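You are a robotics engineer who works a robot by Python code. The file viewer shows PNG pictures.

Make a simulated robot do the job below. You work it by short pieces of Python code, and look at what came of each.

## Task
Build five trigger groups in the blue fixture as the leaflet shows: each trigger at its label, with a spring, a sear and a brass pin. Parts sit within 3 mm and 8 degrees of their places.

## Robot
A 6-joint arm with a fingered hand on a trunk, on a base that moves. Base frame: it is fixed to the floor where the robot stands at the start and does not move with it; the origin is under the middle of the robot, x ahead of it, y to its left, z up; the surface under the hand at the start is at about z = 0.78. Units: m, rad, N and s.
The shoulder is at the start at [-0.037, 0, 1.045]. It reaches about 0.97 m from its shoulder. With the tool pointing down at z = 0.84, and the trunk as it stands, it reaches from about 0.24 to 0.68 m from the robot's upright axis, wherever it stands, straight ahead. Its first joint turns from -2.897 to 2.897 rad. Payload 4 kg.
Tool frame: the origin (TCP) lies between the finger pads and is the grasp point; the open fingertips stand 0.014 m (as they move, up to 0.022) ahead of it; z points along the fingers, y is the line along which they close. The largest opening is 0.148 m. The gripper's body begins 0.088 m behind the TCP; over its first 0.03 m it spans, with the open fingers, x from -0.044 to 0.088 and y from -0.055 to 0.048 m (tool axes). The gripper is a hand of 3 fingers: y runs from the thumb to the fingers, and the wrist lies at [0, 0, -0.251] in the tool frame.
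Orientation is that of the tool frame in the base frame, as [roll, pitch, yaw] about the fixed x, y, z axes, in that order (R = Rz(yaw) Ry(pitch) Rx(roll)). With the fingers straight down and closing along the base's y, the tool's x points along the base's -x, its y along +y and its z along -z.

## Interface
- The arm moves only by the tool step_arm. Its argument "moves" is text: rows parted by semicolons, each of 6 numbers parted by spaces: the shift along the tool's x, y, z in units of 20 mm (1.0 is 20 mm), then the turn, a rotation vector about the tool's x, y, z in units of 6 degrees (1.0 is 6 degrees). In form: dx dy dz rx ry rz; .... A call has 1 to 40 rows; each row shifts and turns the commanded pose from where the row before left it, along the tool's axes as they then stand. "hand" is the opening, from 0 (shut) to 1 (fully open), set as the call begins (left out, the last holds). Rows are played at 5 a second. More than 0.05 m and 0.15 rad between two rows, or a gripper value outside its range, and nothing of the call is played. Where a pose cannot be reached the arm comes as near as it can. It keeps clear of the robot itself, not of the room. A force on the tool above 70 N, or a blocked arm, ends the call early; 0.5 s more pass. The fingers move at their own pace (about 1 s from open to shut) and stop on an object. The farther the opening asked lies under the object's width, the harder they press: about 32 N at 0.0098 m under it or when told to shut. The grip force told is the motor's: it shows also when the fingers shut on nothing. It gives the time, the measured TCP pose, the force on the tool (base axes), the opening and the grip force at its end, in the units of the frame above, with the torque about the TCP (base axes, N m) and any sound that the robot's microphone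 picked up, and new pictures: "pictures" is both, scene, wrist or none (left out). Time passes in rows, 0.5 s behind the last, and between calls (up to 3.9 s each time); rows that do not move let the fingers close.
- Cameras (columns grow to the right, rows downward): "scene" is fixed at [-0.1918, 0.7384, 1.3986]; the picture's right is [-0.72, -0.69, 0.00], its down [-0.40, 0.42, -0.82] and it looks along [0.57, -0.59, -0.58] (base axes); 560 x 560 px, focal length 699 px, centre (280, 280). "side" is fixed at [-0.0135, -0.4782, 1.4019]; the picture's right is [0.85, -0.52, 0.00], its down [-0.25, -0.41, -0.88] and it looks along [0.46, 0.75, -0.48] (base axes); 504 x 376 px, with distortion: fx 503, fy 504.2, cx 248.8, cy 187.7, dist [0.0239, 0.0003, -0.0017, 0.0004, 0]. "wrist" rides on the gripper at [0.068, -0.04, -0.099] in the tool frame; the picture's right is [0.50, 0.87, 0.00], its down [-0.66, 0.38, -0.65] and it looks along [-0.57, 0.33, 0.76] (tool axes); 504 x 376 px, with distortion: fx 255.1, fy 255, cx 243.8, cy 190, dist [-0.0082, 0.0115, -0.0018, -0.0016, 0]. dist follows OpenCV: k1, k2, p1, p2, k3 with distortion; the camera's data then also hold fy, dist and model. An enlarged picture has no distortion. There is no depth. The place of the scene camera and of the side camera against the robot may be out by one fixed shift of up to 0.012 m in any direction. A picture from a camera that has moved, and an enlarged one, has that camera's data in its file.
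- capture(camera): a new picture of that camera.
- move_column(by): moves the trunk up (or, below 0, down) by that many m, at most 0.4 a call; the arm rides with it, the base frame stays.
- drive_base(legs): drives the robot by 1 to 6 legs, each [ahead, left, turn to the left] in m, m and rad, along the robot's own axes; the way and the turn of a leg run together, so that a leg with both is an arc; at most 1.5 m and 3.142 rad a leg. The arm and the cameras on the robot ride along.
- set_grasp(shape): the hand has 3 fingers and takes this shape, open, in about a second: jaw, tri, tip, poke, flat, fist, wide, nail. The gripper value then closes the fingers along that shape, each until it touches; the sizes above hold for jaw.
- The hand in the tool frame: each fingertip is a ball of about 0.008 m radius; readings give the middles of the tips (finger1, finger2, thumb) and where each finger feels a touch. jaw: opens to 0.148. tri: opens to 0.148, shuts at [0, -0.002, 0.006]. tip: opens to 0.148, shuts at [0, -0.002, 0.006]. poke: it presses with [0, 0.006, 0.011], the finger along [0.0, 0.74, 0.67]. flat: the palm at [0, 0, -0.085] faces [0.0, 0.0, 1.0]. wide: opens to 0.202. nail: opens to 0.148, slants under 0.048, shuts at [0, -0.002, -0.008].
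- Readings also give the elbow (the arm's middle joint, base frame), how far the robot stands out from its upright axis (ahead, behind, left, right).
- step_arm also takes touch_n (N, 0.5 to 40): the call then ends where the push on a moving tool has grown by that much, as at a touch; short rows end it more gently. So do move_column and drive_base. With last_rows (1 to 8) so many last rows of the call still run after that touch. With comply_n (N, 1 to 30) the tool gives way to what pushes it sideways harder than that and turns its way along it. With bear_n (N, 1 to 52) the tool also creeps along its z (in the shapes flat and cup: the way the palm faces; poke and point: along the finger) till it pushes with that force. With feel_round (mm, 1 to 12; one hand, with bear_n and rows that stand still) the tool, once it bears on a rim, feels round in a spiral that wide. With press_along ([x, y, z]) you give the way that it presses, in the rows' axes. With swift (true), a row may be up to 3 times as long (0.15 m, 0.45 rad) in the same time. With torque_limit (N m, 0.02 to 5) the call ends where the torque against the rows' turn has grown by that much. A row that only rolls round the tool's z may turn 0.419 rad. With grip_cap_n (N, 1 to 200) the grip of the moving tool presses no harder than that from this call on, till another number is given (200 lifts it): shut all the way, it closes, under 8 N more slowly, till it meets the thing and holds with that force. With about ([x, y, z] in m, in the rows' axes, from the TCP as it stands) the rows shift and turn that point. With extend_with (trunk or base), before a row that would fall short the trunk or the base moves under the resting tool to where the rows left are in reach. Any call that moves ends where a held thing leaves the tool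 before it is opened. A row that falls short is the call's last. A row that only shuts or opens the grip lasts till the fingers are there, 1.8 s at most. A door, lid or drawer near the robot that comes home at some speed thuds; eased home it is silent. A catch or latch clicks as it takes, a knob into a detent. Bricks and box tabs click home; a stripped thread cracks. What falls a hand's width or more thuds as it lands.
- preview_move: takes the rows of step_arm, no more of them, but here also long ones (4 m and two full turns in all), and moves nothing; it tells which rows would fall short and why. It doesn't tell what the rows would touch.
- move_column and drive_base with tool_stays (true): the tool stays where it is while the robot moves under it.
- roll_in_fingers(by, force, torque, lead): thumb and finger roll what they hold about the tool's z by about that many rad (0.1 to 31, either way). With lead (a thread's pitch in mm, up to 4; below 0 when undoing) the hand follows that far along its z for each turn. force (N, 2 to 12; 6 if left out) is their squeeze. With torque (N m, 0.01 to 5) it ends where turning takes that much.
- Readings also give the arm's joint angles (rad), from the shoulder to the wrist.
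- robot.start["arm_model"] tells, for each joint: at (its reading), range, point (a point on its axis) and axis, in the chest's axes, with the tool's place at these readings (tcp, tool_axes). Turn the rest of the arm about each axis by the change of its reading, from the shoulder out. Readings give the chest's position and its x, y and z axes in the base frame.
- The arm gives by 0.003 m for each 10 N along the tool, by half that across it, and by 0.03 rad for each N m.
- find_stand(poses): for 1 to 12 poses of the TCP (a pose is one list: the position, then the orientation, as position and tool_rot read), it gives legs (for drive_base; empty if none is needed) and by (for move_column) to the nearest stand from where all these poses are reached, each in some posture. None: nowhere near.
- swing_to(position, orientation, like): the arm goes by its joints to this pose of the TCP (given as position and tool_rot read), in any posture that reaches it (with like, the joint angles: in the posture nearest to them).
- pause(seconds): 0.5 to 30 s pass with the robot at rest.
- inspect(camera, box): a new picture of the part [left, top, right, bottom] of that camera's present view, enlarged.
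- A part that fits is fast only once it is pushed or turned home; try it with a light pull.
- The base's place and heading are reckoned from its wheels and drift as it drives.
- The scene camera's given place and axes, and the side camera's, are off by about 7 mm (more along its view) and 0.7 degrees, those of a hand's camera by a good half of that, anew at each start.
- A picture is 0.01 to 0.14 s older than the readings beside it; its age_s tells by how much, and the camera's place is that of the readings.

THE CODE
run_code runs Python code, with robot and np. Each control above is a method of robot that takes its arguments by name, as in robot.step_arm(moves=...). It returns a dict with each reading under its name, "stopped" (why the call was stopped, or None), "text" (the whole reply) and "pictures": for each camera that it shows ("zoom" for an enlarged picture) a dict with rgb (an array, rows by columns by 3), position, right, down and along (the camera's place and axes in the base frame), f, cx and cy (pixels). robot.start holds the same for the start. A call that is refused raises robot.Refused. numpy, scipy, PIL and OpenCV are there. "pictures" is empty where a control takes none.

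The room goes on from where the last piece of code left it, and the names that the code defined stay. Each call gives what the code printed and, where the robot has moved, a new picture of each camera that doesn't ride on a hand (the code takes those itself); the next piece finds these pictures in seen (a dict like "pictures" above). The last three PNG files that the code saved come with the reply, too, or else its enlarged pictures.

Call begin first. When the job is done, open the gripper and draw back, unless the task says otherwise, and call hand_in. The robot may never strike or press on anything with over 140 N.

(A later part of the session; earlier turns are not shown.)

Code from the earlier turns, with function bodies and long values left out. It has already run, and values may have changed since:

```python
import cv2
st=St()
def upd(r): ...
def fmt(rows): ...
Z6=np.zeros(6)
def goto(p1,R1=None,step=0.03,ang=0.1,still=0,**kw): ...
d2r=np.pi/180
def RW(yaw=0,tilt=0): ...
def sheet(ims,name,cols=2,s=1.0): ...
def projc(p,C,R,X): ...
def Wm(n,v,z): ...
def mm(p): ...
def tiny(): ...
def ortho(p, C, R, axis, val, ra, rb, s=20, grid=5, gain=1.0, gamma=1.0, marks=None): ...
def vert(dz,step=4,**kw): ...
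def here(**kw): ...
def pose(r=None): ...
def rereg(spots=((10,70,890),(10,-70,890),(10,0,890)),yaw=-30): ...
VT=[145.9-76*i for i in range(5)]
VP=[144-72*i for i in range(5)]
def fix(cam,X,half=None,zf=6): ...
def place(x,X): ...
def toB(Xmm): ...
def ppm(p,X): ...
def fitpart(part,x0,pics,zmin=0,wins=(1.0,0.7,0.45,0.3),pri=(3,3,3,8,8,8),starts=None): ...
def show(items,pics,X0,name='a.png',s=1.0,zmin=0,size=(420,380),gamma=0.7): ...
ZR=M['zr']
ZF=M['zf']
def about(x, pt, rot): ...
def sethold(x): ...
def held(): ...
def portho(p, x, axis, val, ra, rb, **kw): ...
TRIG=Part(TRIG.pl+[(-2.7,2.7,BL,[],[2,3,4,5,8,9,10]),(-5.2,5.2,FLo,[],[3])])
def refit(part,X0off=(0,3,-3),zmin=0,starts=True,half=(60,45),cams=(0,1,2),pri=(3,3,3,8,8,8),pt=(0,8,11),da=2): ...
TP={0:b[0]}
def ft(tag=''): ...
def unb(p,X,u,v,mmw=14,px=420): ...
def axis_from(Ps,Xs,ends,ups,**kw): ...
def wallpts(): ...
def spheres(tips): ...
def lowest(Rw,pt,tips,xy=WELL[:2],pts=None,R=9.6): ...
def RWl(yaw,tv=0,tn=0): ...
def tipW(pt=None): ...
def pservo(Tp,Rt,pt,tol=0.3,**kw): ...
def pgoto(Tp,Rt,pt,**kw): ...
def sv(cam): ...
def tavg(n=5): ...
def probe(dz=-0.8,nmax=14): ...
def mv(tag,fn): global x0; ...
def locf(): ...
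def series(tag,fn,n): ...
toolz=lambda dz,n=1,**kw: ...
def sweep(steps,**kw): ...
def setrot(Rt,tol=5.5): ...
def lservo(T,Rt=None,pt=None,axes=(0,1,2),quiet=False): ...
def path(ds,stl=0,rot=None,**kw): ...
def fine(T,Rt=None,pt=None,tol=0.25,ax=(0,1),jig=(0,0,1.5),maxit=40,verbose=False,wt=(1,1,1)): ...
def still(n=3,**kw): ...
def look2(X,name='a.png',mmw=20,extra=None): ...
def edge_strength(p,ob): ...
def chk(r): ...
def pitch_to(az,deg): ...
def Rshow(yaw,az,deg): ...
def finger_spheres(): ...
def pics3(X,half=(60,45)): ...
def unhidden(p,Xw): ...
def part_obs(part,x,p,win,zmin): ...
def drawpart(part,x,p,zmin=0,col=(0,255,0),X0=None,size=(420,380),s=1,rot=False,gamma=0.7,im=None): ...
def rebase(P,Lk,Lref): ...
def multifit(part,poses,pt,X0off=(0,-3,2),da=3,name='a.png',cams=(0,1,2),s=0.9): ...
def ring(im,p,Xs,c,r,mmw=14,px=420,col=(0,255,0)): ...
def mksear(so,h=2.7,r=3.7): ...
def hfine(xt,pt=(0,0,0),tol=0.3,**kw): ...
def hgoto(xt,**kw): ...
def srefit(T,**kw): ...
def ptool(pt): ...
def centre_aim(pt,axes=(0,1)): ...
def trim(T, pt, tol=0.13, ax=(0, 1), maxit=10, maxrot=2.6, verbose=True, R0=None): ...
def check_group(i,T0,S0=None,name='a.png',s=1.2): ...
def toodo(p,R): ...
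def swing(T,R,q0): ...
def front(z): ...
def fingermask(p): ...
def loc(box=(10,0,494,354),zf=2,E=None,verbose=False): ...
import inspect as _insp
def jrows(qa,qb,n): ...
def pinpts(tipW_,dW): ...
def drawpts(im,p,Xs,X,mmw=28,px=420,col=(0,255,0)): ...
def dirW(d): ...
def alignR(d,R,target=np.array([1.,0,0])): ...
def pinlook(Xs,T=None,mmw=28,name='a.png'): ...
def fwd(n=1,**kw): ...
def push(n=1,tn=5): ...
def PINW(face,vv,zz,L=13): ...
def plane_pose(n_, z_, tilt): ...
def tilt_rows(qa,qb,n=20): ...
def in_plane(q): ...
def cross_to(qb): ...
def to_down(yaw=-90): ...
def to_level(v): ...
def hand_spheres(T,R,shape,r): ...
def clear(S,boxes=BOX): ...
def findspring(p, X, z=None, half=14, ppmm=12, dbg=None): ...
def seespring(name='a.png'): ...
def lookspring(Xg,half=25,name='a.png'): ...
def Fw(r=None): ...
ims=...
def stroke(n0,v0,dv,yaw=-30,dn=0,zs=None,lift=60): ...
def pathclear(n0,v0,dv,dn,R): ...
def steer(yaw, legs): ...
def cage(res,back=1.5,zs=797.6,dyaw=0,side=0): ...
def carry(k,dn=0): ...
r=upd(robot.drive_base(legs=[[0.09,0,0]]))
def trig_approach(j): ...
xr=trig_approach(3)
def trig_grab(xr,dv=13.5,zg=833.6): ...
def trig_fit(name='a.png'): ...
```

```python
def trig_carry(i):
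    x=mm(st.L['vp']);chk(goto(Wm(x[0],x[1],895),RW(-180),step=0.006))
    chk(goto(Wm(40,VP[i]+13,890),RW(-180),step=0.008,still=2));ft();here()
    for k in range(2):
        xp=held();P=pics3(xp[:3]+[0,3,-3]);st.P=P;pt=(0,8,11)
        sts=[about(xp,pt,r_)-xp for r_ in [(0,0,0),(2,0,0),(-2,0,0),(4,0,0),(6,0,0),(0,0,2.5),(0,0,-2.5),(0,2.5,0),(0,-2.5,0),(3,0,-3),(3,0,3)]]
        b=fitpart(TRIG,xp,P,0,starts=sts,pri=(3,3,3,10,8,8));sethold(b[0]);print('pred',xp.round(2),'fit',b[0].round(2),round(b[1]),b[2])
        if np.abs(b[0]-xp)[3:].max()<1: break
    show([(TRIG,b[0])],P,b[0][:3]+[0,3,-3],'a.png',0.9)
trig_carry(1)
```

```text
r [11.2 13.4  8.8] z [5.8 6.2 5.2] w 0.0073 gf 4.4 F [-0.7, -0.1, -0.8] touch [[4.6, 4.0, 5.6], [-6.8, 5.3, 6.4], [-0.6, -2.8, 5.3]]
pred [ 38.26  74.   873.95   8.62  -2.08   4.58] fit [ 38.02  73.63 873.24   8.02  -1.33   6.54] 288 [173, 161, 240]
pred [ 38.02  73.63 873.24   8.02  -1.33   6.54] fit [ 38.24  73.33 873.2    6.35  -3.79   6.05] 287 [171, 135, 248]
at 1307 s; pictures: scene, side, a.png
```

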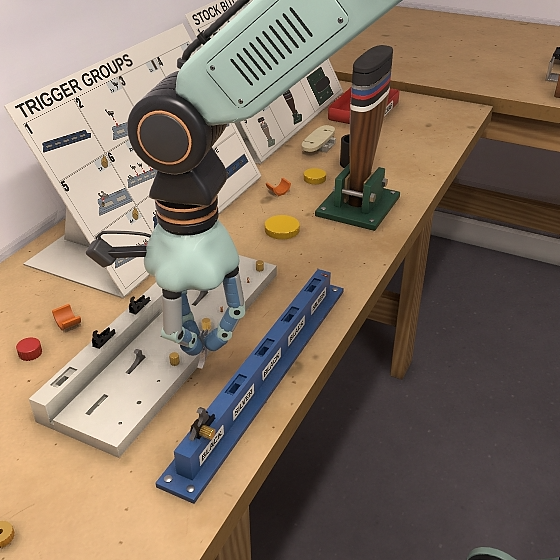

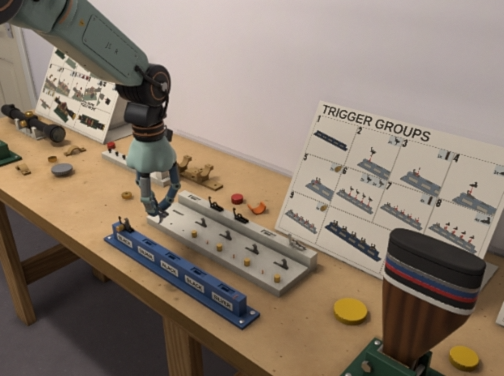

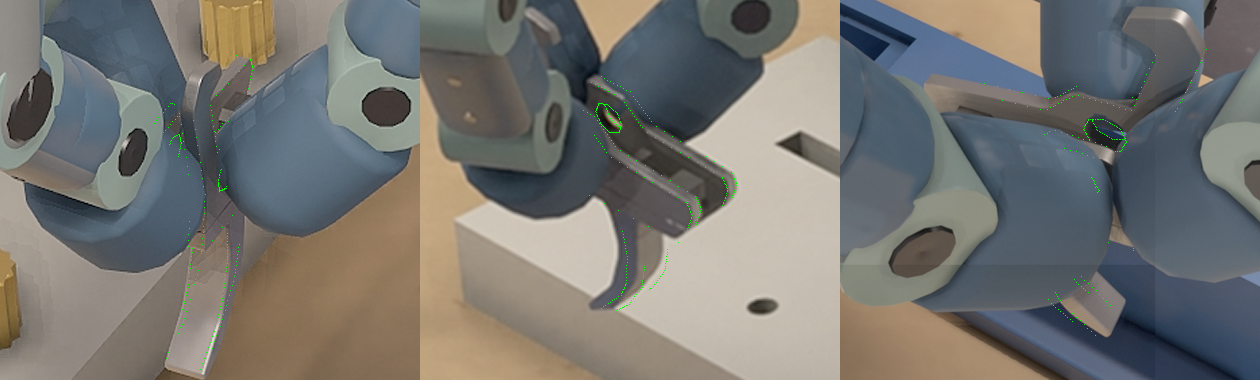

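```python
print([a for a in dir(TRIG) if not a.startswith('_')])
xp=held();P=st.P;out=[]
for a in (8,10,12,14,16,18):
  for rl in (0,-3):
    for yw in (2,6):
        x0=about(xp,(0,9.55,6.45),(a-xp[3],rl-xp[4],yw-xp[5]))
        b=fitpart(TRIG,x0,P,0,pri=(3,3,3,10,8,8));out.append(b)
for b in sorted(out,key=lambda b:-b[1])[:10]: print(b[0].round(2),round(b[1]),b[2])
b=max(out,key=lambda b:b[1]);show([(TRIG,b[0])],P,b[0][:3]+[0,3,-3],'a.png',0.9)
```

```text
['E', 'pl', 'visible']
[ 38.15  73.23 873.12   6.03  -3.02   6.46] 293 [166, 138, 241]
[ 38.22  73.43 873.23   6.58  -3.62   6.07] 284 [171, 141, 245]
[ 37.92  73.92 873.26   7.39  -1.54   7.1 ] 280 [160, 152, 262]
[ 37.45  73.65 872.47  10.72  -1.85   3.39] 272 [162, 134, 239]
[ 37.44  73.65 872.47  10.67  -1.86   3.43] 272 [163, 133, 236]
[ 37.43  73.65 872.45  10.74  -1.87   3.35] 272 [159, 133, 238]
[ 38.05  73.62 873.31   8.32  -1.22   6.41] 270 [175, 156, 229]
[ 37.45  73.66 872.47  10.95  -1.93   3.2 ] 263 [163, 131, 238]
[ 37.4   73.83 872.46  10.33  -1.97   3.64] 260 [160, 134, 246]
[ 37.37  74.07 872.49   9.63  -2.13   4.11] 254 [159, 135, 225]
at 1307 s; pictures: a.png
```

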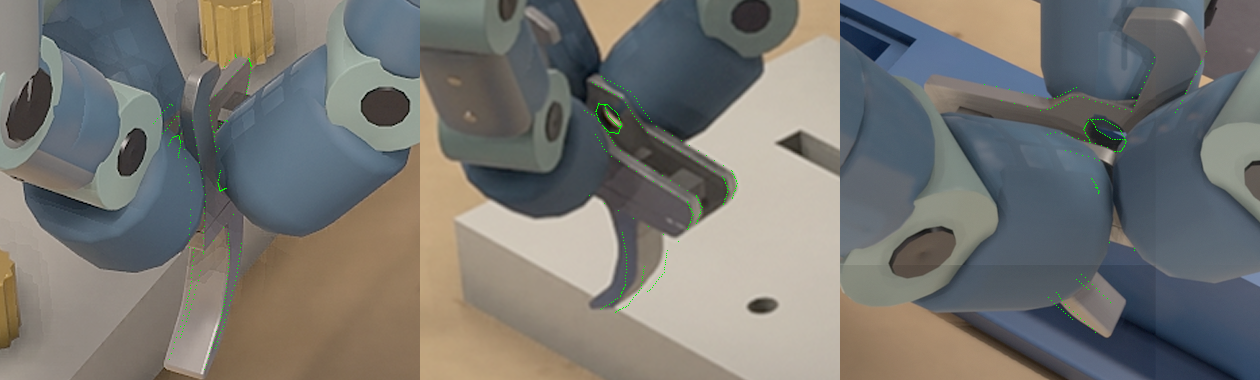

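```python
print(TRIG.pl if len(str(TRIG.pl))<3000 else str(TRIG.pl)[:3000]);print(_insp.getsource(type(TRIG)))
b=sorted(out,key=lambda b:-b[1])[3];x1=b[0]
ims=[drawpart(TRIG,x1,p,0,(0,255,0),x1[:3]+[0,3,-1],(600,640),{'scene':1.5,'side':2.3,'wrist':0.62}[p['cam']]*1.35,p['cam']=='wrist') for p in P]
sheet(ims,'a.png',3)
```

```text
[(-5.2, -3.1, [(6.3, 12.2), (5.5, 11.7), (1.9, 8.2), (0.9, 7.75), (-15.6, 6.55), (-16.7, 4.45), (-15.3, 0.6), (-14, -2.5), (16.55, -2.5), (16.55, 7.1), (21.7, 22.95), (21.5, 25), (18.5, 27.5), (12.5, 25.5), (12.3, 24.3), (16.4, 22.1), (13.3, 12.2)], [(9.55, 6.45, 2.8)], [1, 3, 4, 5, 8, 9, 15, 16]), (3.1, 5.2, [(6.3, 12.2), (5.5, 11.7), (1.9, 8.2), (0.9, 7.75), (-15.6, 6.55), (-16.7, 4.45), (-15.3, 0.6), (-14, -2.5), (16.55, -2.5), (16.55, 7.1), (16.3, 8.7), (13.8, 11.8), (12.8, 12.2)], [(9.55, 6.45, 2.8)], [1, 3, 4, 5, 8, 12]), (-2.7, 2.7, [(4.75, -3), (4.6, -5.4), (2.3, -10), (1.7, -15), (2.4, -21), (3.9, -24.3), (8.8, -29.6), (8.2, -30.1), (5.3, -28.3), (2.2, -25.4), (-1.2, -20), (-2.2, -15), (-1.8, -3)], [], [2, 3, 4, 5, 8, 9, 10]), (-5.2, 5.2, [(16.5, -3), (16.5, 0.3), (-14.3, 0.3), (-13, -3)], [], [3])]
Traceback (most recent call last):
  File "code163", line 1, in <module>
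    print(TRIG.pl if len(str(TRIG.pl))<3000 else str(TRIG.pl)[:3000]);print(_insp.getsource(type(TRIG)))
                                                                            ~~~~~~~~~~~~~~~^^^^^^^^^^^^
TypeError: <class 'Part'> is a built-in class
at 1307 s; pictures: none, as the robot has not moved
```

```python
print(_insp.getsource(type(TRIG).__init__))
b=sorted(out,key=lambda b:-b[1])[3];x1=b[0]
ims=[drawpart(TRIG,x1,p,0,(0,255,0),x1[:3]+[0,3,-1],(600,640),{'scene':1.5,'side':2.3,'wrist':0.62}[p['cam']]*1.35,p['cam']=='wrist') for p in P]
sheet(ims,'a.png',3)
```

```text
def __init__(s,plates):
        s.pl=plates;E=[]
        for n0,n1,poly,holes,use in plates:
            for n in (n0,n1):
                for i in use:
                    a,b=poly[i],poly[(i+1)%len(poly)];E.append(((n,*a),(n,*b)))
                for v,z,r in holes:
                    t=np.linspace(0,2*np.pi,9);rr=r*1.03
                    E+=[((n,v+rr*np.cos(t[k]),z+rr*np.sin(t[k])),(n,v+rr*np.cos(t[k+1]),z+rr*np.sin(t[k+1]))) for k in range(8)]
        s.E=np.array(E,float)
at 1307 s; pictures: a.png
```

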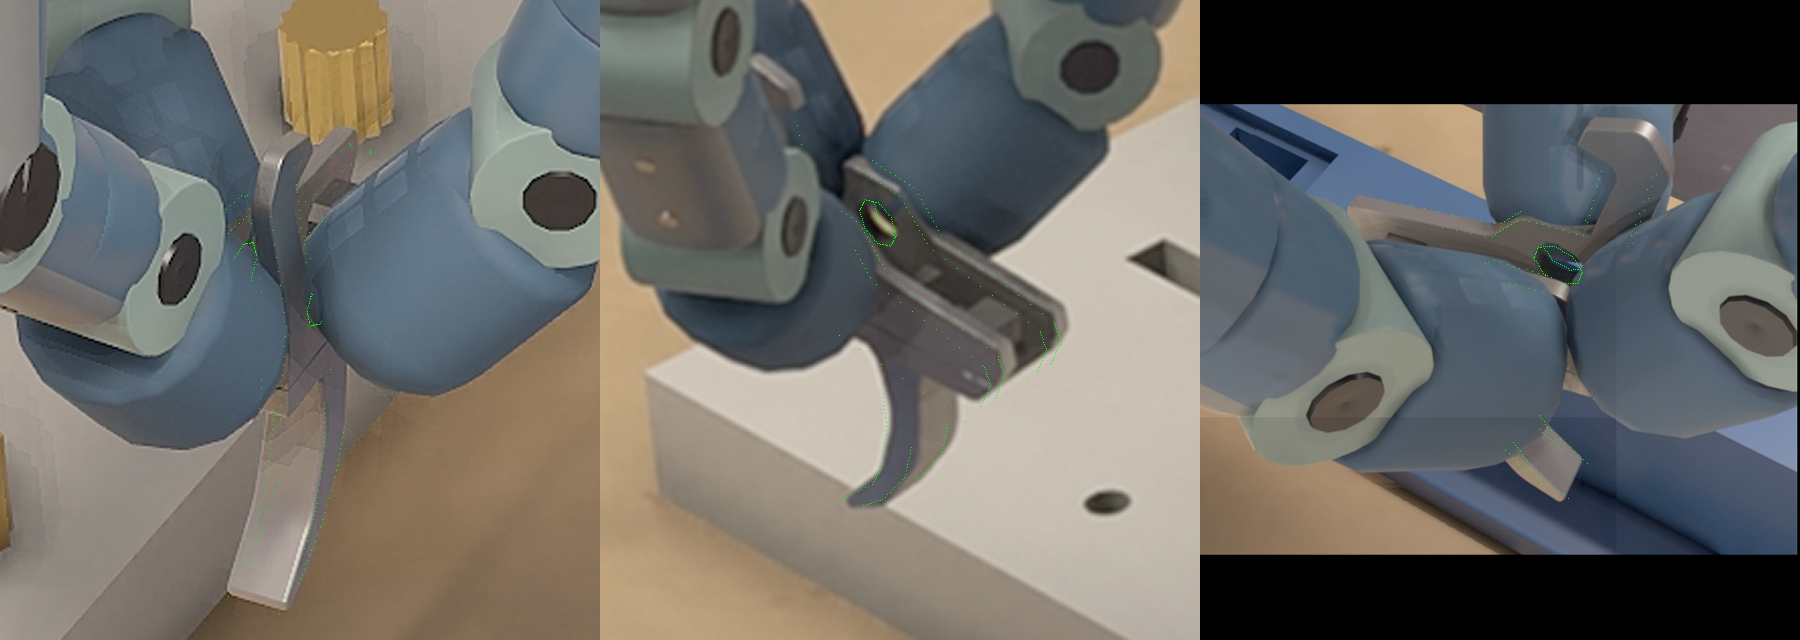

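```python
Part=type(TRIG);TRIG0=TRIG
pl=[list(p_) for p_ in TRIG0.pl];plb=[list(p_) for p_ in pl];plb[2][4]=[];TB=Part(plb)
out=[]
for a in (4,6,8,10):
  for rl in (-1,-3.5):
    for yw in (3,6.5):
        out.append(fitpart(TB,about(xp,(0,9.55,6.45),(a-xp[3],rl-xp[4],yw-xp[5])),P,0,pri=(3,3,3,10,8,8)))
for b in sorted(out,key=lambda b:-b[1])[:6]: print(b[0].round(2),round(b[1]),b[2])
xb=max(out,key=lambda b:b[1])[0]
def blade(a,dv=0,dz=0,w=2.7):
    q=[list(p_) for p_ in pl];c_=np.array([9.55,6.45]);R2=np.array([[np.cos(a*d2r),-np.sin(a*d2r)],[np.sin(a*d2r),np.cos(a*d2r)]])
    q[2][2]=[tuple(R2@(np.array(pt)-c_)+c_+[dv,dz]) for pt in pl[2][2]];q[2][0]=-w;q[2][1]=w;return Part(q)
T4=blade(4.3,0,0,2.9)
ims=[drawpart(T4,xb,p,0,(0,255,0),xb[:3]+[0,3,-1],(600,640),{'scene':1.5,'side':2.3,'wrist':0.62}[p['cam']]*1.35,p['cam']=='wrist') for p in P]
sheet(ims,'a.png',3)
ps=fix('scene',(0,0,ZF));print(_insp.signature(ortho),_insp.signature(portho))
```

```text
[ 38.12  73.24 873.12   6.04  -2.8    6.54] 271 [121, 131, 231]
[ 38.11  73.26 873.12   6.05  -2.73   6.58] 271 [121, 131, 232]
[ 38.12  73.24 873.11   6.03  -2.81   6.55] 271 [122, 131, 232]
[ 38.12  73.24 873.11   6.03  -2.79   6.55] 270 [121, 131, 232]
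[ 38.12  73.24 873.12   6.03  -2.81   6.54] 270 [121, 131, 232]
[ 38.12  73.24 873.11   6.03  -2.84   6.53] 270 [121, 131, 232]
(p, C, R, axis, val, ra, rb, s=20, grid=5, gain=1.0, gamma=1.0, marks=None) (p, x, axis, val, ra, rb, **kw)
at 1307 s; pictures: a.png
```

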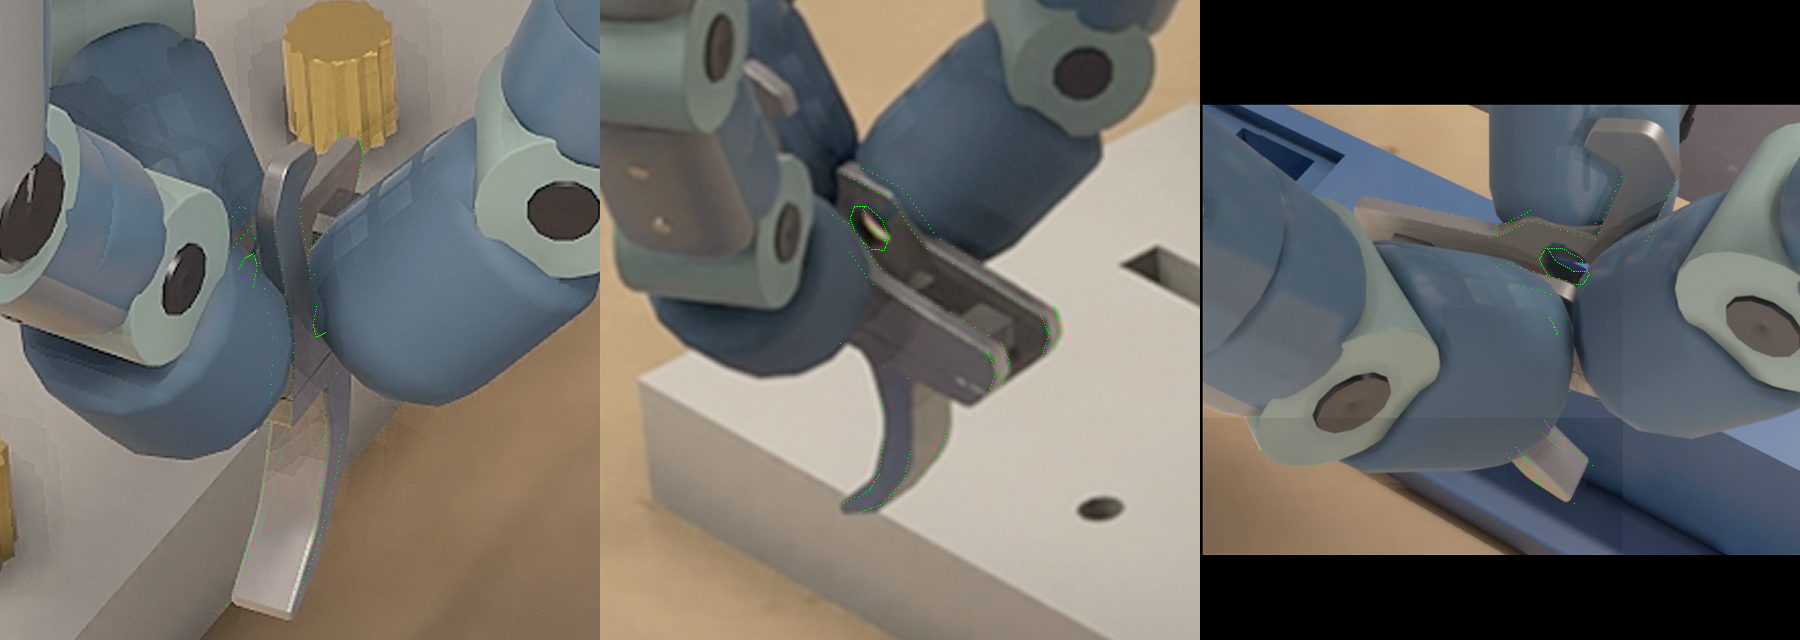

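```python
sethold(xb);x=mm(st.L['vp'])
xm=multifit(T4,[(x,RW(-235)),(x,RW(-130)),(x,RW(-180))],(0,8,11),X0off=(0,3,-5),da=2,s=0.8)
```

```text
pred [ 38.4   73.14 874.56   5.84  -2.74   7.08] fit [ 38.37  73.08 874.47   6.52  -2.61   7.43] 737 [138, 188, 247, 87, 110, 267, 150, 148, 243]
at 1321 s; pictures: scene, side, a.png
```

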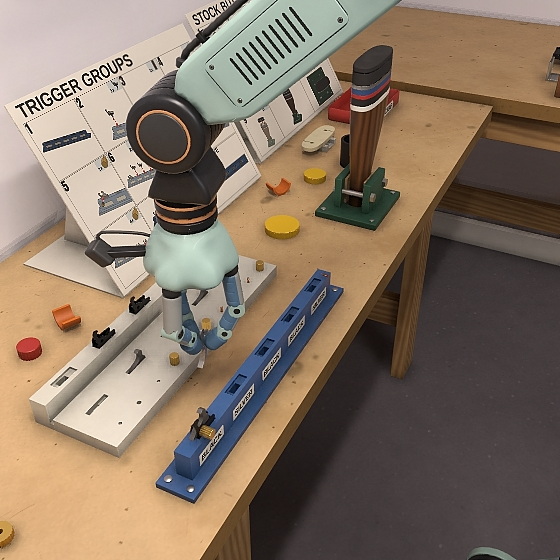

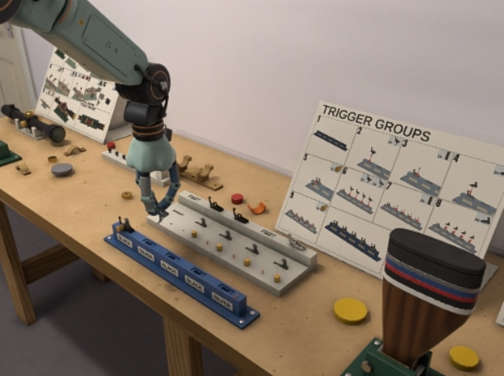

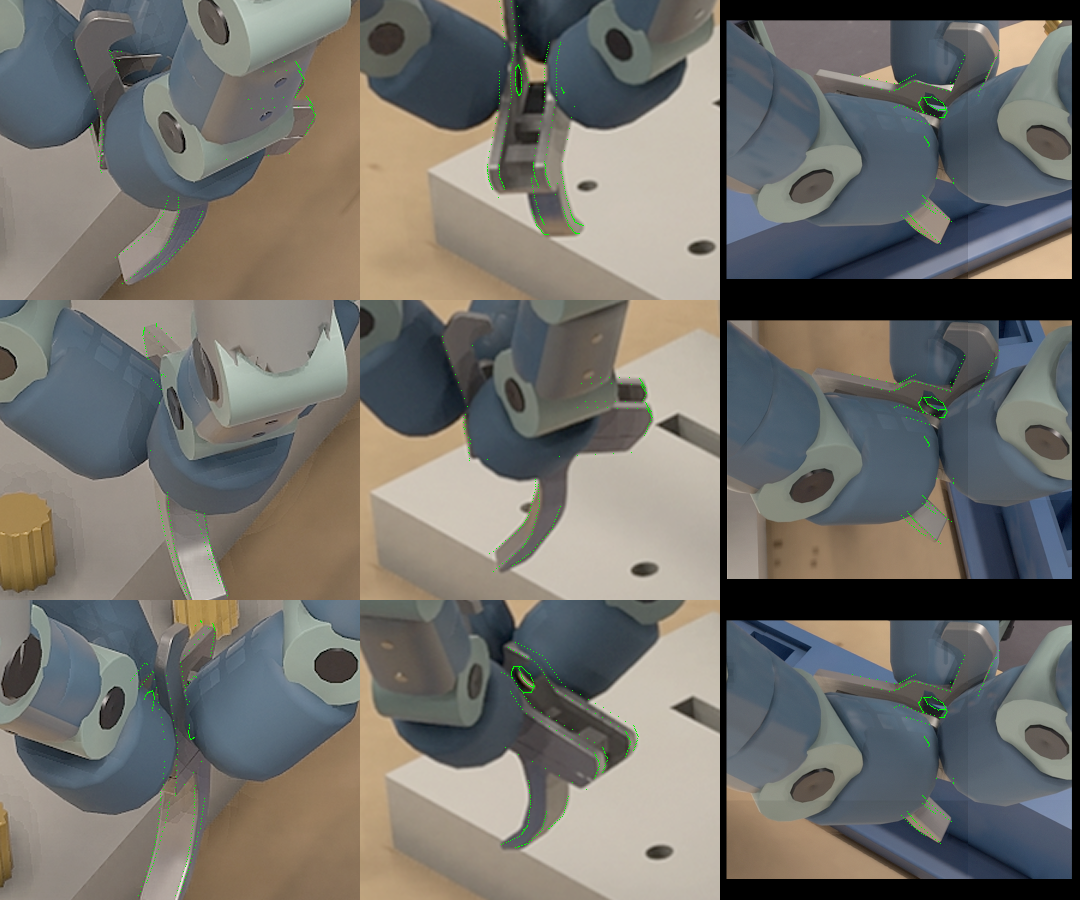

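```python
TRIGS=T4
def trig_hover(i,part,name='a.png'):
    hgoto(np.array([0,VP[i],ZF+45,0,0,0]),step=0.006,ang=0.05);here()
    hgoto(np.array([0,VP[i],ZF+34,0,0,0]),step=0.004,ang=0.05,touch_n=4)
    hfine(np.array([0,VP[i],ZF+33,0,0,0]),pt=(0,5,-10),tol=0.45,wt=(1,0.6,1))
    xh=refit(part,(0,3,-8),ZF+0.3,da=1.5,pri=(1,1,1,3,3,3))
    if np.abs(xh[3:]).max()>1.2 or abs(xh[0])>0.6 or abs(xh[1]-VP[i])>0.8: hfine(np.array([0,VP[i],ZF+33,0,0,0]),pt=(0,5,-10),tol=0.45,wt=(1,0.6,1))
    for k in range(3):
        r=chk(vert(-9,step=3,touch_n=3,stl=1));here();xh=held();print((xh-[0,VP[i],ZF,0,0,0]).round(2),r['stopped'],Fw())
        if r['stopped']: break
        if abs(xh[0])>0.75 or abs(xh[1]-VP[i])>1.0: hfine(np.array([0,VP[i],xh[2],0,0,0]),tol=0.5)
    xh=refit(part,(0,2,0),ZF+0.3,da=1.5,pri=(1,1,1,3,3,3));show([(part,xh)],st.P,np.array([0,VP[i],ZF+4]),name,1.0,zmin=ZF);return xh
xh=trig_hover(1,TRIGS)
```

```text
fine 1 err [0.09 0.26 0.06] [-2.2 -3.6  0. ]
tcp [  2.12  85.46 872.23] pred [ -0.13  71.76 855.37  -0.12  -0.21   0.  ] fit [ -0.11  72.04 854.69   1.76   1.16   0.27] 297 [176, 167, 272]
fine 0 err [0.13 0.02 0.18] [ 3.7 -4.2 -4.1]
[-0.83 -0.42 24.29  0.21 -0.22 -0.25] None [-0.   0.3 -0.4]
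fine 0 err [-0.22 -0.14  0.11] [ 3.8 -4.  -4.1]
[ 0.32  0.3  14.89  0.2  -0.23 -0.23] None [ 0.2 -0.5  0. ]
[ 0.42  0.14  6.65  0.25 -0.2  -0.26] None [ 0.2 -0.7 -0.4]
tcp [  2.33  86.02 846.26] pred [  0.4   72.15 829.03   0.23  -0.21  -0.25] fit [  0.48  72.21 829.06   0.78  -0.65  -0.24] 291 [129, 145, 237]
at 1333 s; pictures: scene, side, a.png
```

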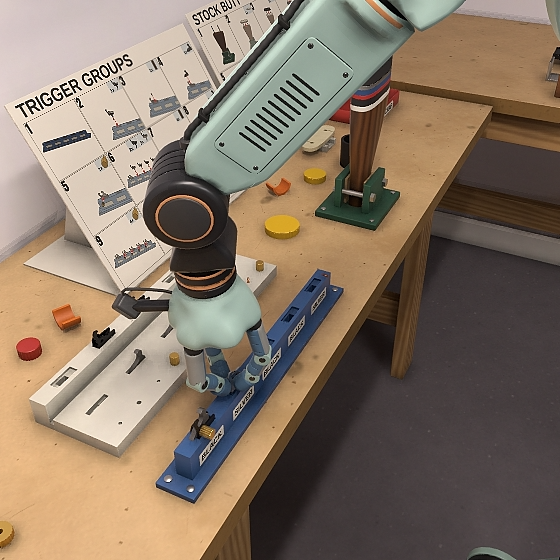

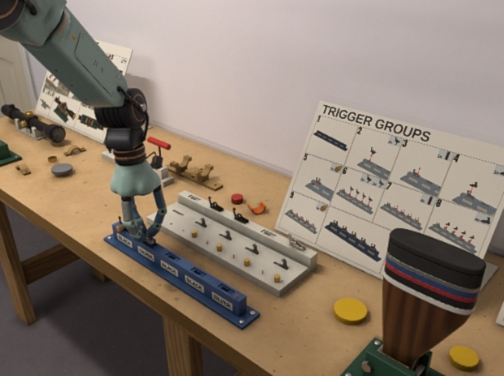

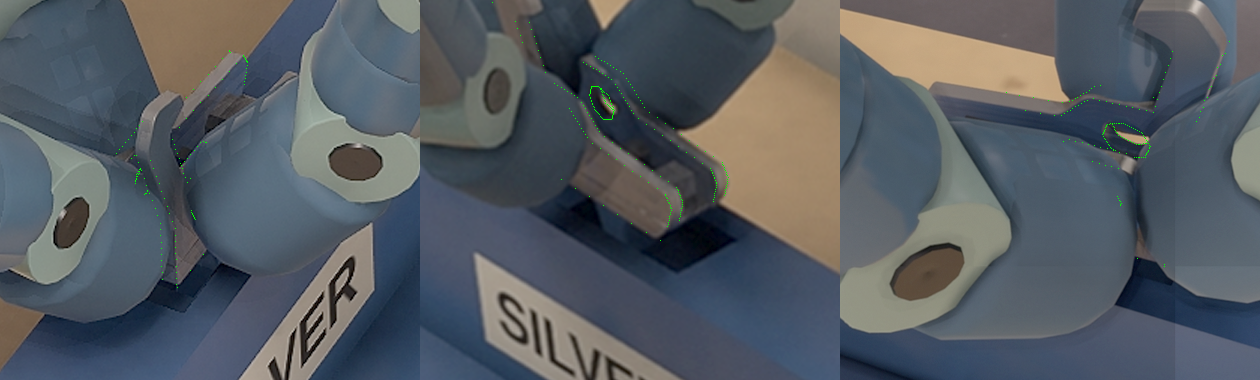

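```python
def trig_lower(i):
    hfine(np.array([0,VP[i],ZF+5.5,0,0,0]),tol=0.25,wt=(1,0.8,1))
    for k in range(9):
        r=chk(vert(-1,stl=3,touch_n=4));here();xh=held();F=Fw();print((xh-[0,VP[i],ZF,0,0,0]).round(2),F,r['stopped'],np.round(np.array([t if t else [0,0,0] for t in r['touch']])*1e3,1).tolist())
        if r['stopped'] or F[2]>1.6 or xh[2]<ZF-0.8: break
    return xh
xh=trig_lower(1)
xf=refit(TRIGS,(0,2,4),ZF+0.3,da=1.5,pri=(1,1,1,3,3,3));show([(TRIGS,xf)],st.P,np.array([0,VP[1],ZF+4]),'a.png',1.0,zmin=ZF)
```

```text
fine 0 err [-0.18  0.13 -0.42] [-2.6  1.4 -3.7]
[ 0.19 -0.07  4.85 -0.13  0.09 -0.22] [-0.4  0.2 -0.2] None [[4.0, 4.0, 6.1], [-5.5, 5.2, 5.8], [-1.7, -2.8, 5.4]]
[ 0.2  -0.04  3.74 -0.14  0.09 -0.22] [-0.5 -0.5 -0.3] None [[3.9, 4.4, 5.6], [-5.8, 5.6, 6.7], [-1.1, -3.3, 5.5]]
[ 0.24 -0.05  2.71 -0.12  0.1  -0.24] [-0.3 -0.3  0.2] None [[3.9, 4.8, 5.6], [-5.2, 5.2, 6.1], [-0.8, -3.5, 4.8]]
[ 0.19  1.09  1.59 -0.17  0.1  -0.21] [ 0.1 -0.1 -0.7] None [[3.7, 3.9, 6.0], [-4.8, 4.4, 6.0], [-1.2, -2.7, 5.4]]
[ 0.18  1.03  0.46 -0.18  0.09 -0.2 ] [-0.1 -0.5 -0.1] None [[3.9, 4.2, 6.1], [-5.4, 5.1, 5.9], [-0.4, -3.4, 4.8]]
[ 0.23  1.12 -0.2  -0.16  0.1  -0.21] [-0.3  0.4  0.1] None [[3.4, 3.7, 6.3], [-6.0, 5.5, 6.1], [1.1, -4.7, 7.1]]
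[ 0.25  1.23 -0.4  -0.12  0.09 -0.22] [-0.3 -0.9  3.1] None [[4.4, 4.0, 5.2], [-6.1, 5.3, 5.9], [2.2, -5.5, 9.0]]
tcp [  2.33  87.36 839.  ] pred [  0.25  73.28 822.04  -0.12   0.1   -0.22] fit [  0.27  73.   822.62  -0.69   0.43  -0.19] 237 [85, 125, 250]
at 1342 s; pictures: scene, side, a.png
```

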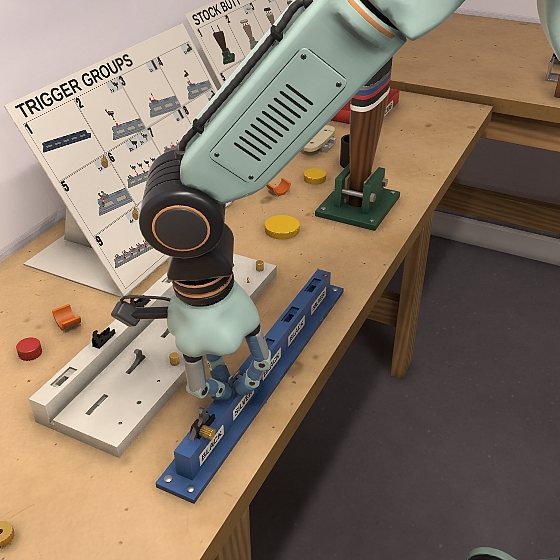

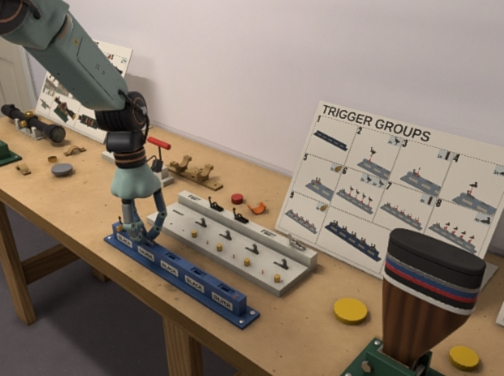

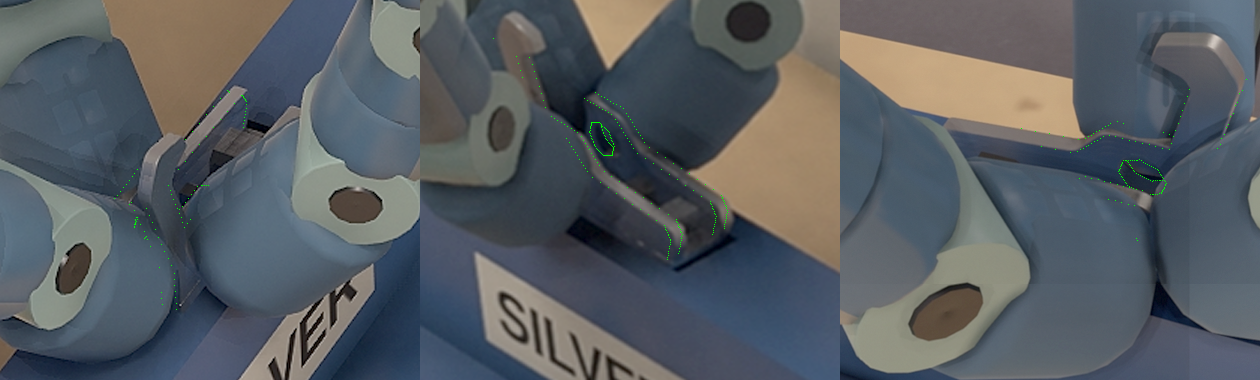

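```python
def trig_release():
    path([(0,0,0.3),(0,0,0.4),(0,0,0.3),(0,0,0)],hand=0.09);print(Fw(),st.r.get('touch'))
    path([(0,0,1),(0,0,1),(0,0,0.5),(0,0,0)],hand=0.19);print(Fw(),st.r.get('touch'))
    r=vert(45,step=5,touch_n=4);print(r['stopped'])
trig_release()
T1,_=check_group(1,np.array([0,VP[1],ZF+0.2,0,0,0]))
```

```text
[-0.4 -1.1  1.7] [None, None, [0.0043, -0.0135, 0.013]]
[-0.1  0.7  7.7] [None, None, [0.0039, -0.0285, 0.0166]]
None
trigger rel [-0.01 -0.68  0.16 -0.44 -0.14 -0.84]
at 1355 s; pictures: scene, side, a.png
```

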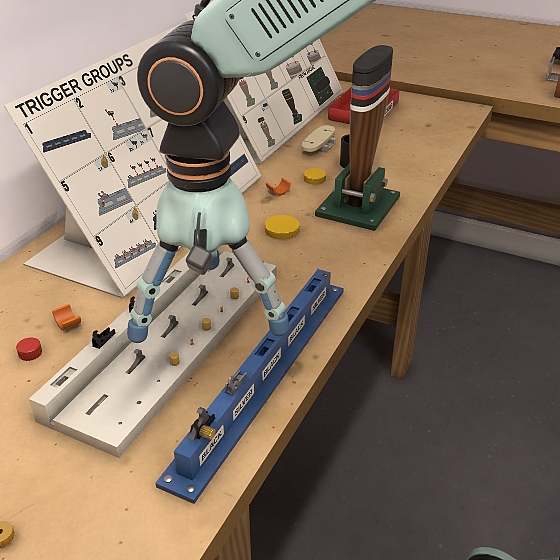

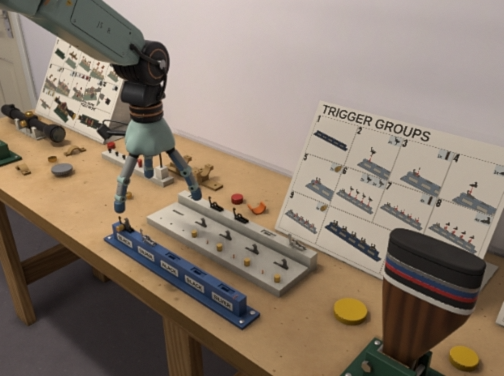

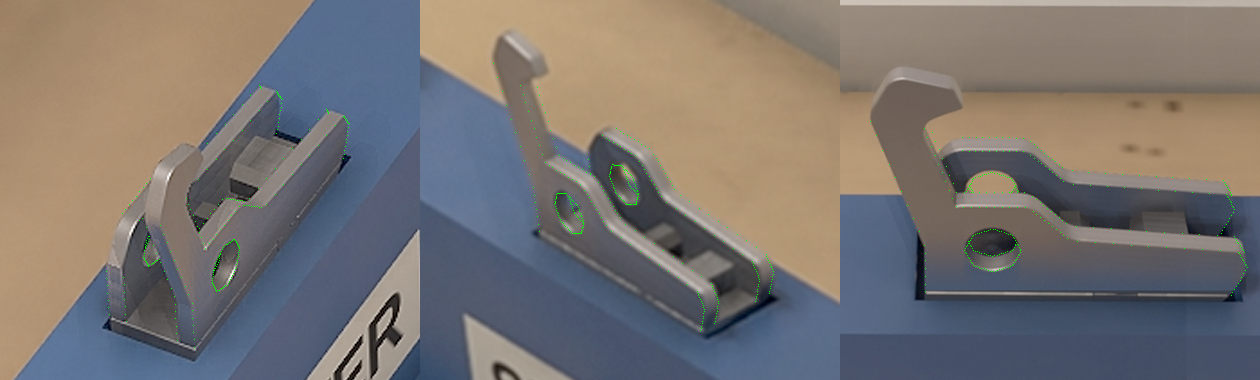

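```python
TP[1]=T1 if isinstance(TP,dict) else None
print(type(TP),TP)
def trig_release():
    path([(0,0,0.3),(0,0,0.6),(0,0,0.6),(0,0,1.5),(0,0,1.5)],hand=0.095);print(Fw(),st.r.get('touch'))
    path([(0,0,1.5),(0,0,1.5),(0,0,0.5),(0,0,0)],hand=0.19);print(Fw(),st.r.get('touch'))
    r=vert(42,step=5,touch_n=4);print(r['stopped'])
xr=trig_approach(1)
assert abs(xr[0]-191.1)<1 and abs(xr[1]-VT[1])<1.5
trig_grab(xr)
def trig_fit(part,name='a.png'):
    x=here();xp=held();P=pics3(xp[:3]+[0,3,0]);st.P=P;pt=(0,9.55,8)
    sts=[about(xp,pt,(a,rl,yw))-xp for a in (2,6,10,14) for rl,yw in ((0,0),(-2,6),(0,-4))]
    b=fitpart(part,xp,P,0,starts=sts,pri=(3,5,5,20,8,8));sethold(b[0]);print('pred',xp.round(2),'fit',b[0].round(2),round(b[1]),b[2])
    show([(part,b[0])],P,xp[:3]+[0,3,0],name,0.8);return b[0]
xh=trig_fit(TRIGS)
```

```text
<class 'dict'> {0: array([  0.21348117, 144.05660604, 822.63511704,  -0.45851001,  -0.40087034,   0.14363287]), 1: array([ -0.00966395,  71.32389862, 822.58070904,  -0.43711127,  -0.13844473,  -0.84280369])}
[191.39  83.45 884.48] 240 [-0.127, 0.794, 0.0, 0.965, -0.024, 1.201, 1.721]
trigger [-0.13  0.23  0.02 -0.17  0.81 -0.06] 385 [234, 169, 339]
fine 0 err [ 0.23  0.15 -0.5 ] [-0.6 -3.7  2.7]
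at [-0.03 -0.17 -0.96] None None
 r [10.8 11.7  9.6] z [5.9 6.5 4.5] w 0.0069 gf 4.1 F [0.3, 0.4, 0.9] touch [[4.8, 4.0, 7.3], [-5.2, 4.7, 4.5], [-4.0, -4.4, 3.1]]
 r [10.8 11.3  7.8] z [5.9 5.7 4. ] w 0.0069 gf 4.0 F [0.0, 0.2, 0.3] touch [[5.2, 4.4, 5.2], [-5.7, 4.3, 4.2], [-0.5, -3.1, 2.0]]
 r [10.8 11.3  7.8] z [5.9 5.7 4. ] w 0.0069 gf 3.9 F [0.2, -0.4, -0.6] touch [[5.0, 3.8, 4.8], [-5.2, 5.0, 4.7], [-0.1, -2.9, 2.7]]
pred [190.84  70.32 858.94  -0.12   0.8   -0.05] fit [190.37  70.52 858.23   5.3   -0.66   0.5 ] 187 [96, 103, 191]
at 1373 s; pictures: scene, side, a.png
```

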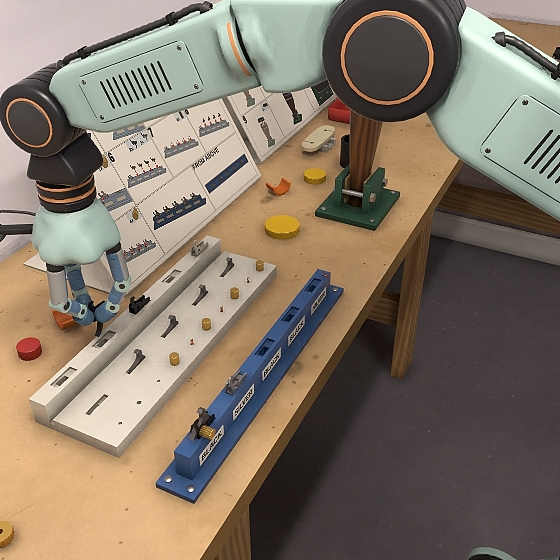

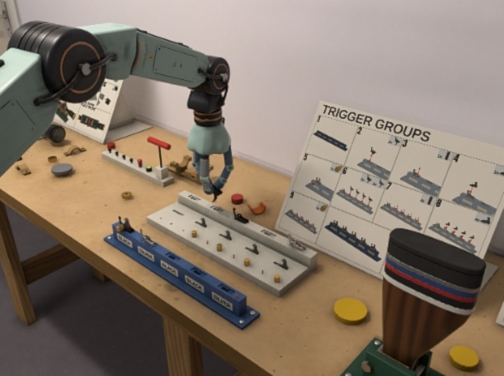

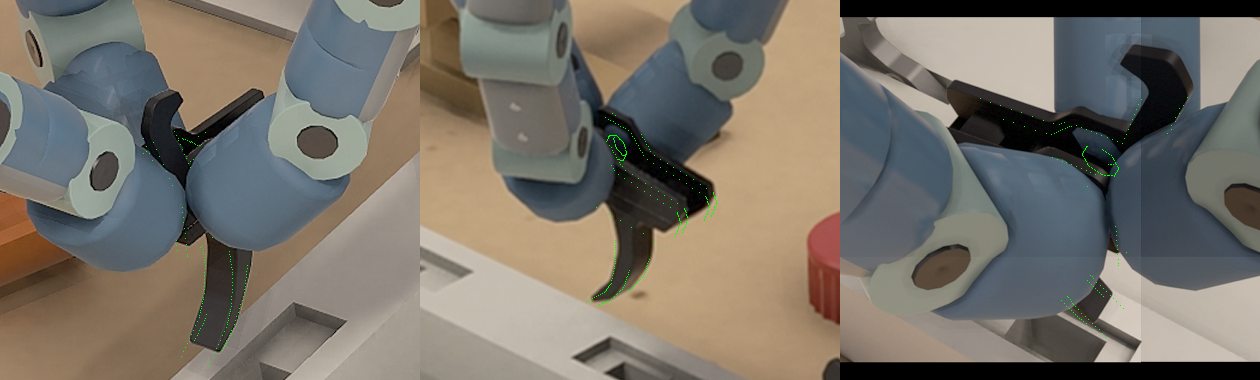

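```python
def widefit(part,xp,P,pitches=(4,8,12,16),dvs=(-3,-1.5,0),dzs=(0,1.5),yaws=(0,5),top=5):
    out=[]
    for a in pitches:
        for dv in dvs:
            for dz in dzs:
                for yw in yaws:
                    x0=about(xp,(0,9.55,6.45),(a-xp[3],0-xp[4],yw-xp[5]))+[0,dv,dz,0,0,0]
                    out.append(fitpart(part,x0,P,0,pri=(3,3,3,10,8,8)))
    out.sort(key=lambda b:-b[1])
    for b in out[:top]: print(b[0].round(2),round(b[1]),b[2])
    return out[0][0]
import time;t0=time.time()
xw=widefit(TRIGS,np.array([190.84,70.32,858.94,0,0,0]),st.P);print(time.time()-t0)
sethold(xw);show([(TRIGS,xw)],st.P,xw[:3]+[0,3,-3],'a.png',0.85)
```

```text
[190.41  69.37 860.25   4.28   0.95  -2.19] 215 [116, 132, 257]
[191.03  70.41 859.48   4.96   0.62   2.3 ] 195 [89, 130, 195]
[191.11  70.55 859.63   3.85   0.59   3.47] 190 [116, 122, 199]
[191.11  69.34 859.35   6.04   1.01   2.22] 187 [129, 116, 189]
[190.36  70.51 858.23   5.23  -0.76   0.58] 185 [96, 100, 186]
90.6574923992157
at 1373 s; pictures: a.png
```

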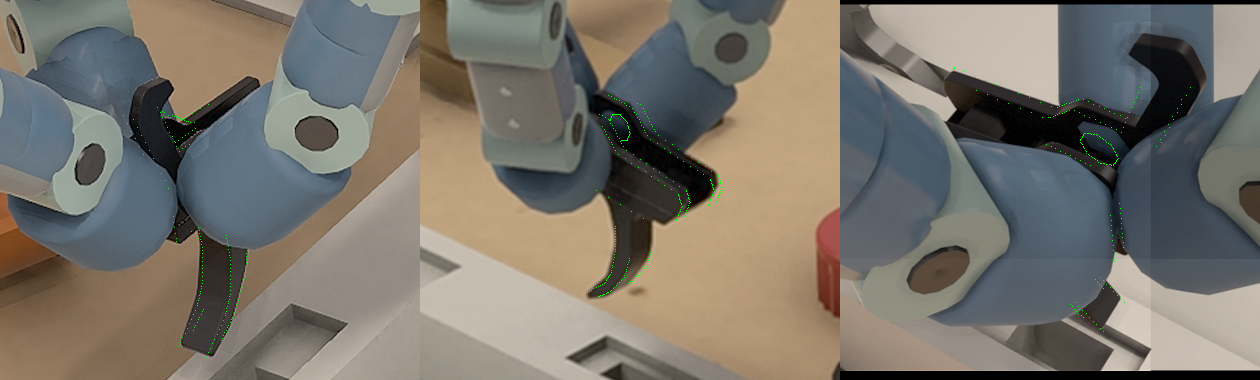

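```python
xw=widefit(TRIG0,np.array([190.84,70.32,858.94,0,0,0]),st.P,pitches=(8,11,14),dvs=(-2,-1),dzs=(0.7,1.7),yaws=(-2,2))
sethold(xw);show([(TRIG0,xw)],st.P,xw[:3]+[0,3,-3],'a.png',0.85)
```

```text
[191.28  69.02 859.25   5.62  -1.06   1.23] 205 [109, 111, 185]
[190.08  69.33 859.95   6.94  -1.7   -2.74] 201 [110, 87, 222]
[191.26  69.03 859.27   6.03  -0.71   1.33] 192 [106, 104, 189]
[190.14  70.21 858.03  11.29   0.41  -3.12] 189 [93, 93, 218]
[191.08  70.63 859.73   6.85   2.22   1.71] 189 [115, 129, 187]
at 1373 s; pictures: a.png
```

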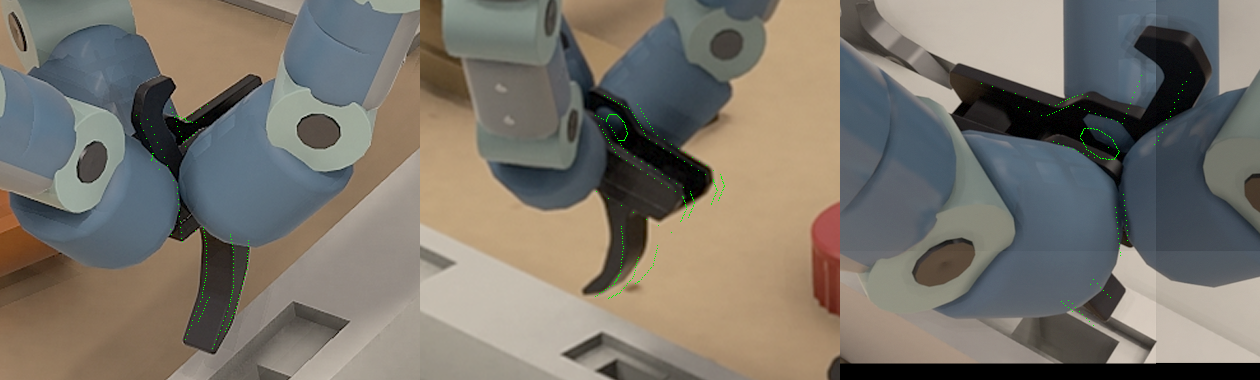

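```python
from scipy.optimize import minimize
def silh(part,x,p,box,sc):
    m=np.zeros((box[3],box[2]),np.uint8)
    for n0,n1,poly,holes,use in part.pl:
        poly=np.array(poly,float);k=len(poly)
        V=np.vstack([np.c_[np.full(k,n0),poly],np.c_[np.full(k,n1),poly]])
        uv=np.round(((projc(p,p['C'],p['R'],toB(place(x,V)))*sc-box[:2]))*16).astype(np.int32)
        cv2.fillPoly(m,[uv[:k]],1,shift=4);cv2.fillPoly(m,[uv[k:]],1,shift=4)
        for i in range(k): j=(i+1)%k;cv2.fillConvexPoly(m,uv[[i,j,k+j,k+i]],1,shift=4)
    return m
def silfit(part,x0,P,thr=62,starts=None,zmin=None,dbg=None):
    D=[]
    for p in P:
        sc=8.0/ppm(p,x0[:3]);uv=projc(p,p['C'],p['R'],Wm(*x0[:3]))[0]*sc;box=np.array([int(uv[0])-300,int(uv[1])-300,600,600])
        im=cv2.warpAffine(p['rgb'],np.array([[sc,0,-box[0]],[0,sc,-box[1]]]),(600,600),flags=cv2.INTER_LINEAR,borderValue=(0,0,255)).astype(np.float32);im=cv2.GaussianBlur(im,(0,0),1)
        blue=(im[...,2]>im[...,0]*1.35+4)|((im[...,1]>im[...,0]*1.06+2));dark=(im.max(2)<thr)&~blue
        near=cv2.dilate(silh(part,x0,p,box,sc),np.ones((55,55),np.uint8))>0
        w=np.where(dark&near,-1.0,np.where(blue|dark,0.15,1.0)).astype(np.float32);D.append((p,box,sc,w,im))
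    pv=np.array([0,6,0.])
    def mk(y): return about(x0,pv,y[3:]*3)+np.r_[y[:3],0,0,0]
    def f(y):
        x=mk(y);return sum(float(w[silh(part,x,p,box,sc)>0].sum()) for p,box,sc,w,im in D)/64
    best=None
    for s0 in (starts or [np.zeros(6)]):
        r=minimize(f,np.array(s0,float),method='Nelder-Mead',options=dict(initial_simplex=np.vstack([s0,np.array(s0)+np.eye(6)]),xatol=0.03,fatol=0.05,maxfev=500))
        r=minimize(f,r.x,method='Nelder-Mead',options=dict(initial_simplex=np.vstack([r.x,r.x-0.5*np.eye(6)]),xatol=0.02,fatol=0.05,maxfev=400))
        if best is None or r.fun<best.fun: best=r
    x=mk(best.x);print('silhouette',x.round(2),round(best.fun,1))
    if dbg:
        ims=[]
        for p,box,sc,w,im in D:
            o=((im/255)**0.6*255).astype(np.uint8);o[w<0]=o[w<0]//2+np.array([60,0,0],np.uint8)
            cv2.drawContours(o,cv2.findContours(silh(part,x,p,box,sc),cv2.RETR_LIST,cv2.CHAIN_APPROX_NONE)[0],-1,(0,255,0),1);ims.append(o)
        sheet(ims,dbg,3)
    return x
t0=time.time()
x0=np.array([190.6,69.8,859.8,6,0,0.])
xs1=silfit(TRIG0,x0,st.P);xs2=silfit(TRIGS,x0,st.P,dbg='a.png');print(time.time()-t0)
```

```text
silhouette [190.17  71.02 860.78   5.42  -0.53   0.59] -721.9
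silhouette [190.23  70.11 860.81   2.87  -0.28   0.65] -716.3
5.608113050460815
at 1373 s; pictures: a.png
```

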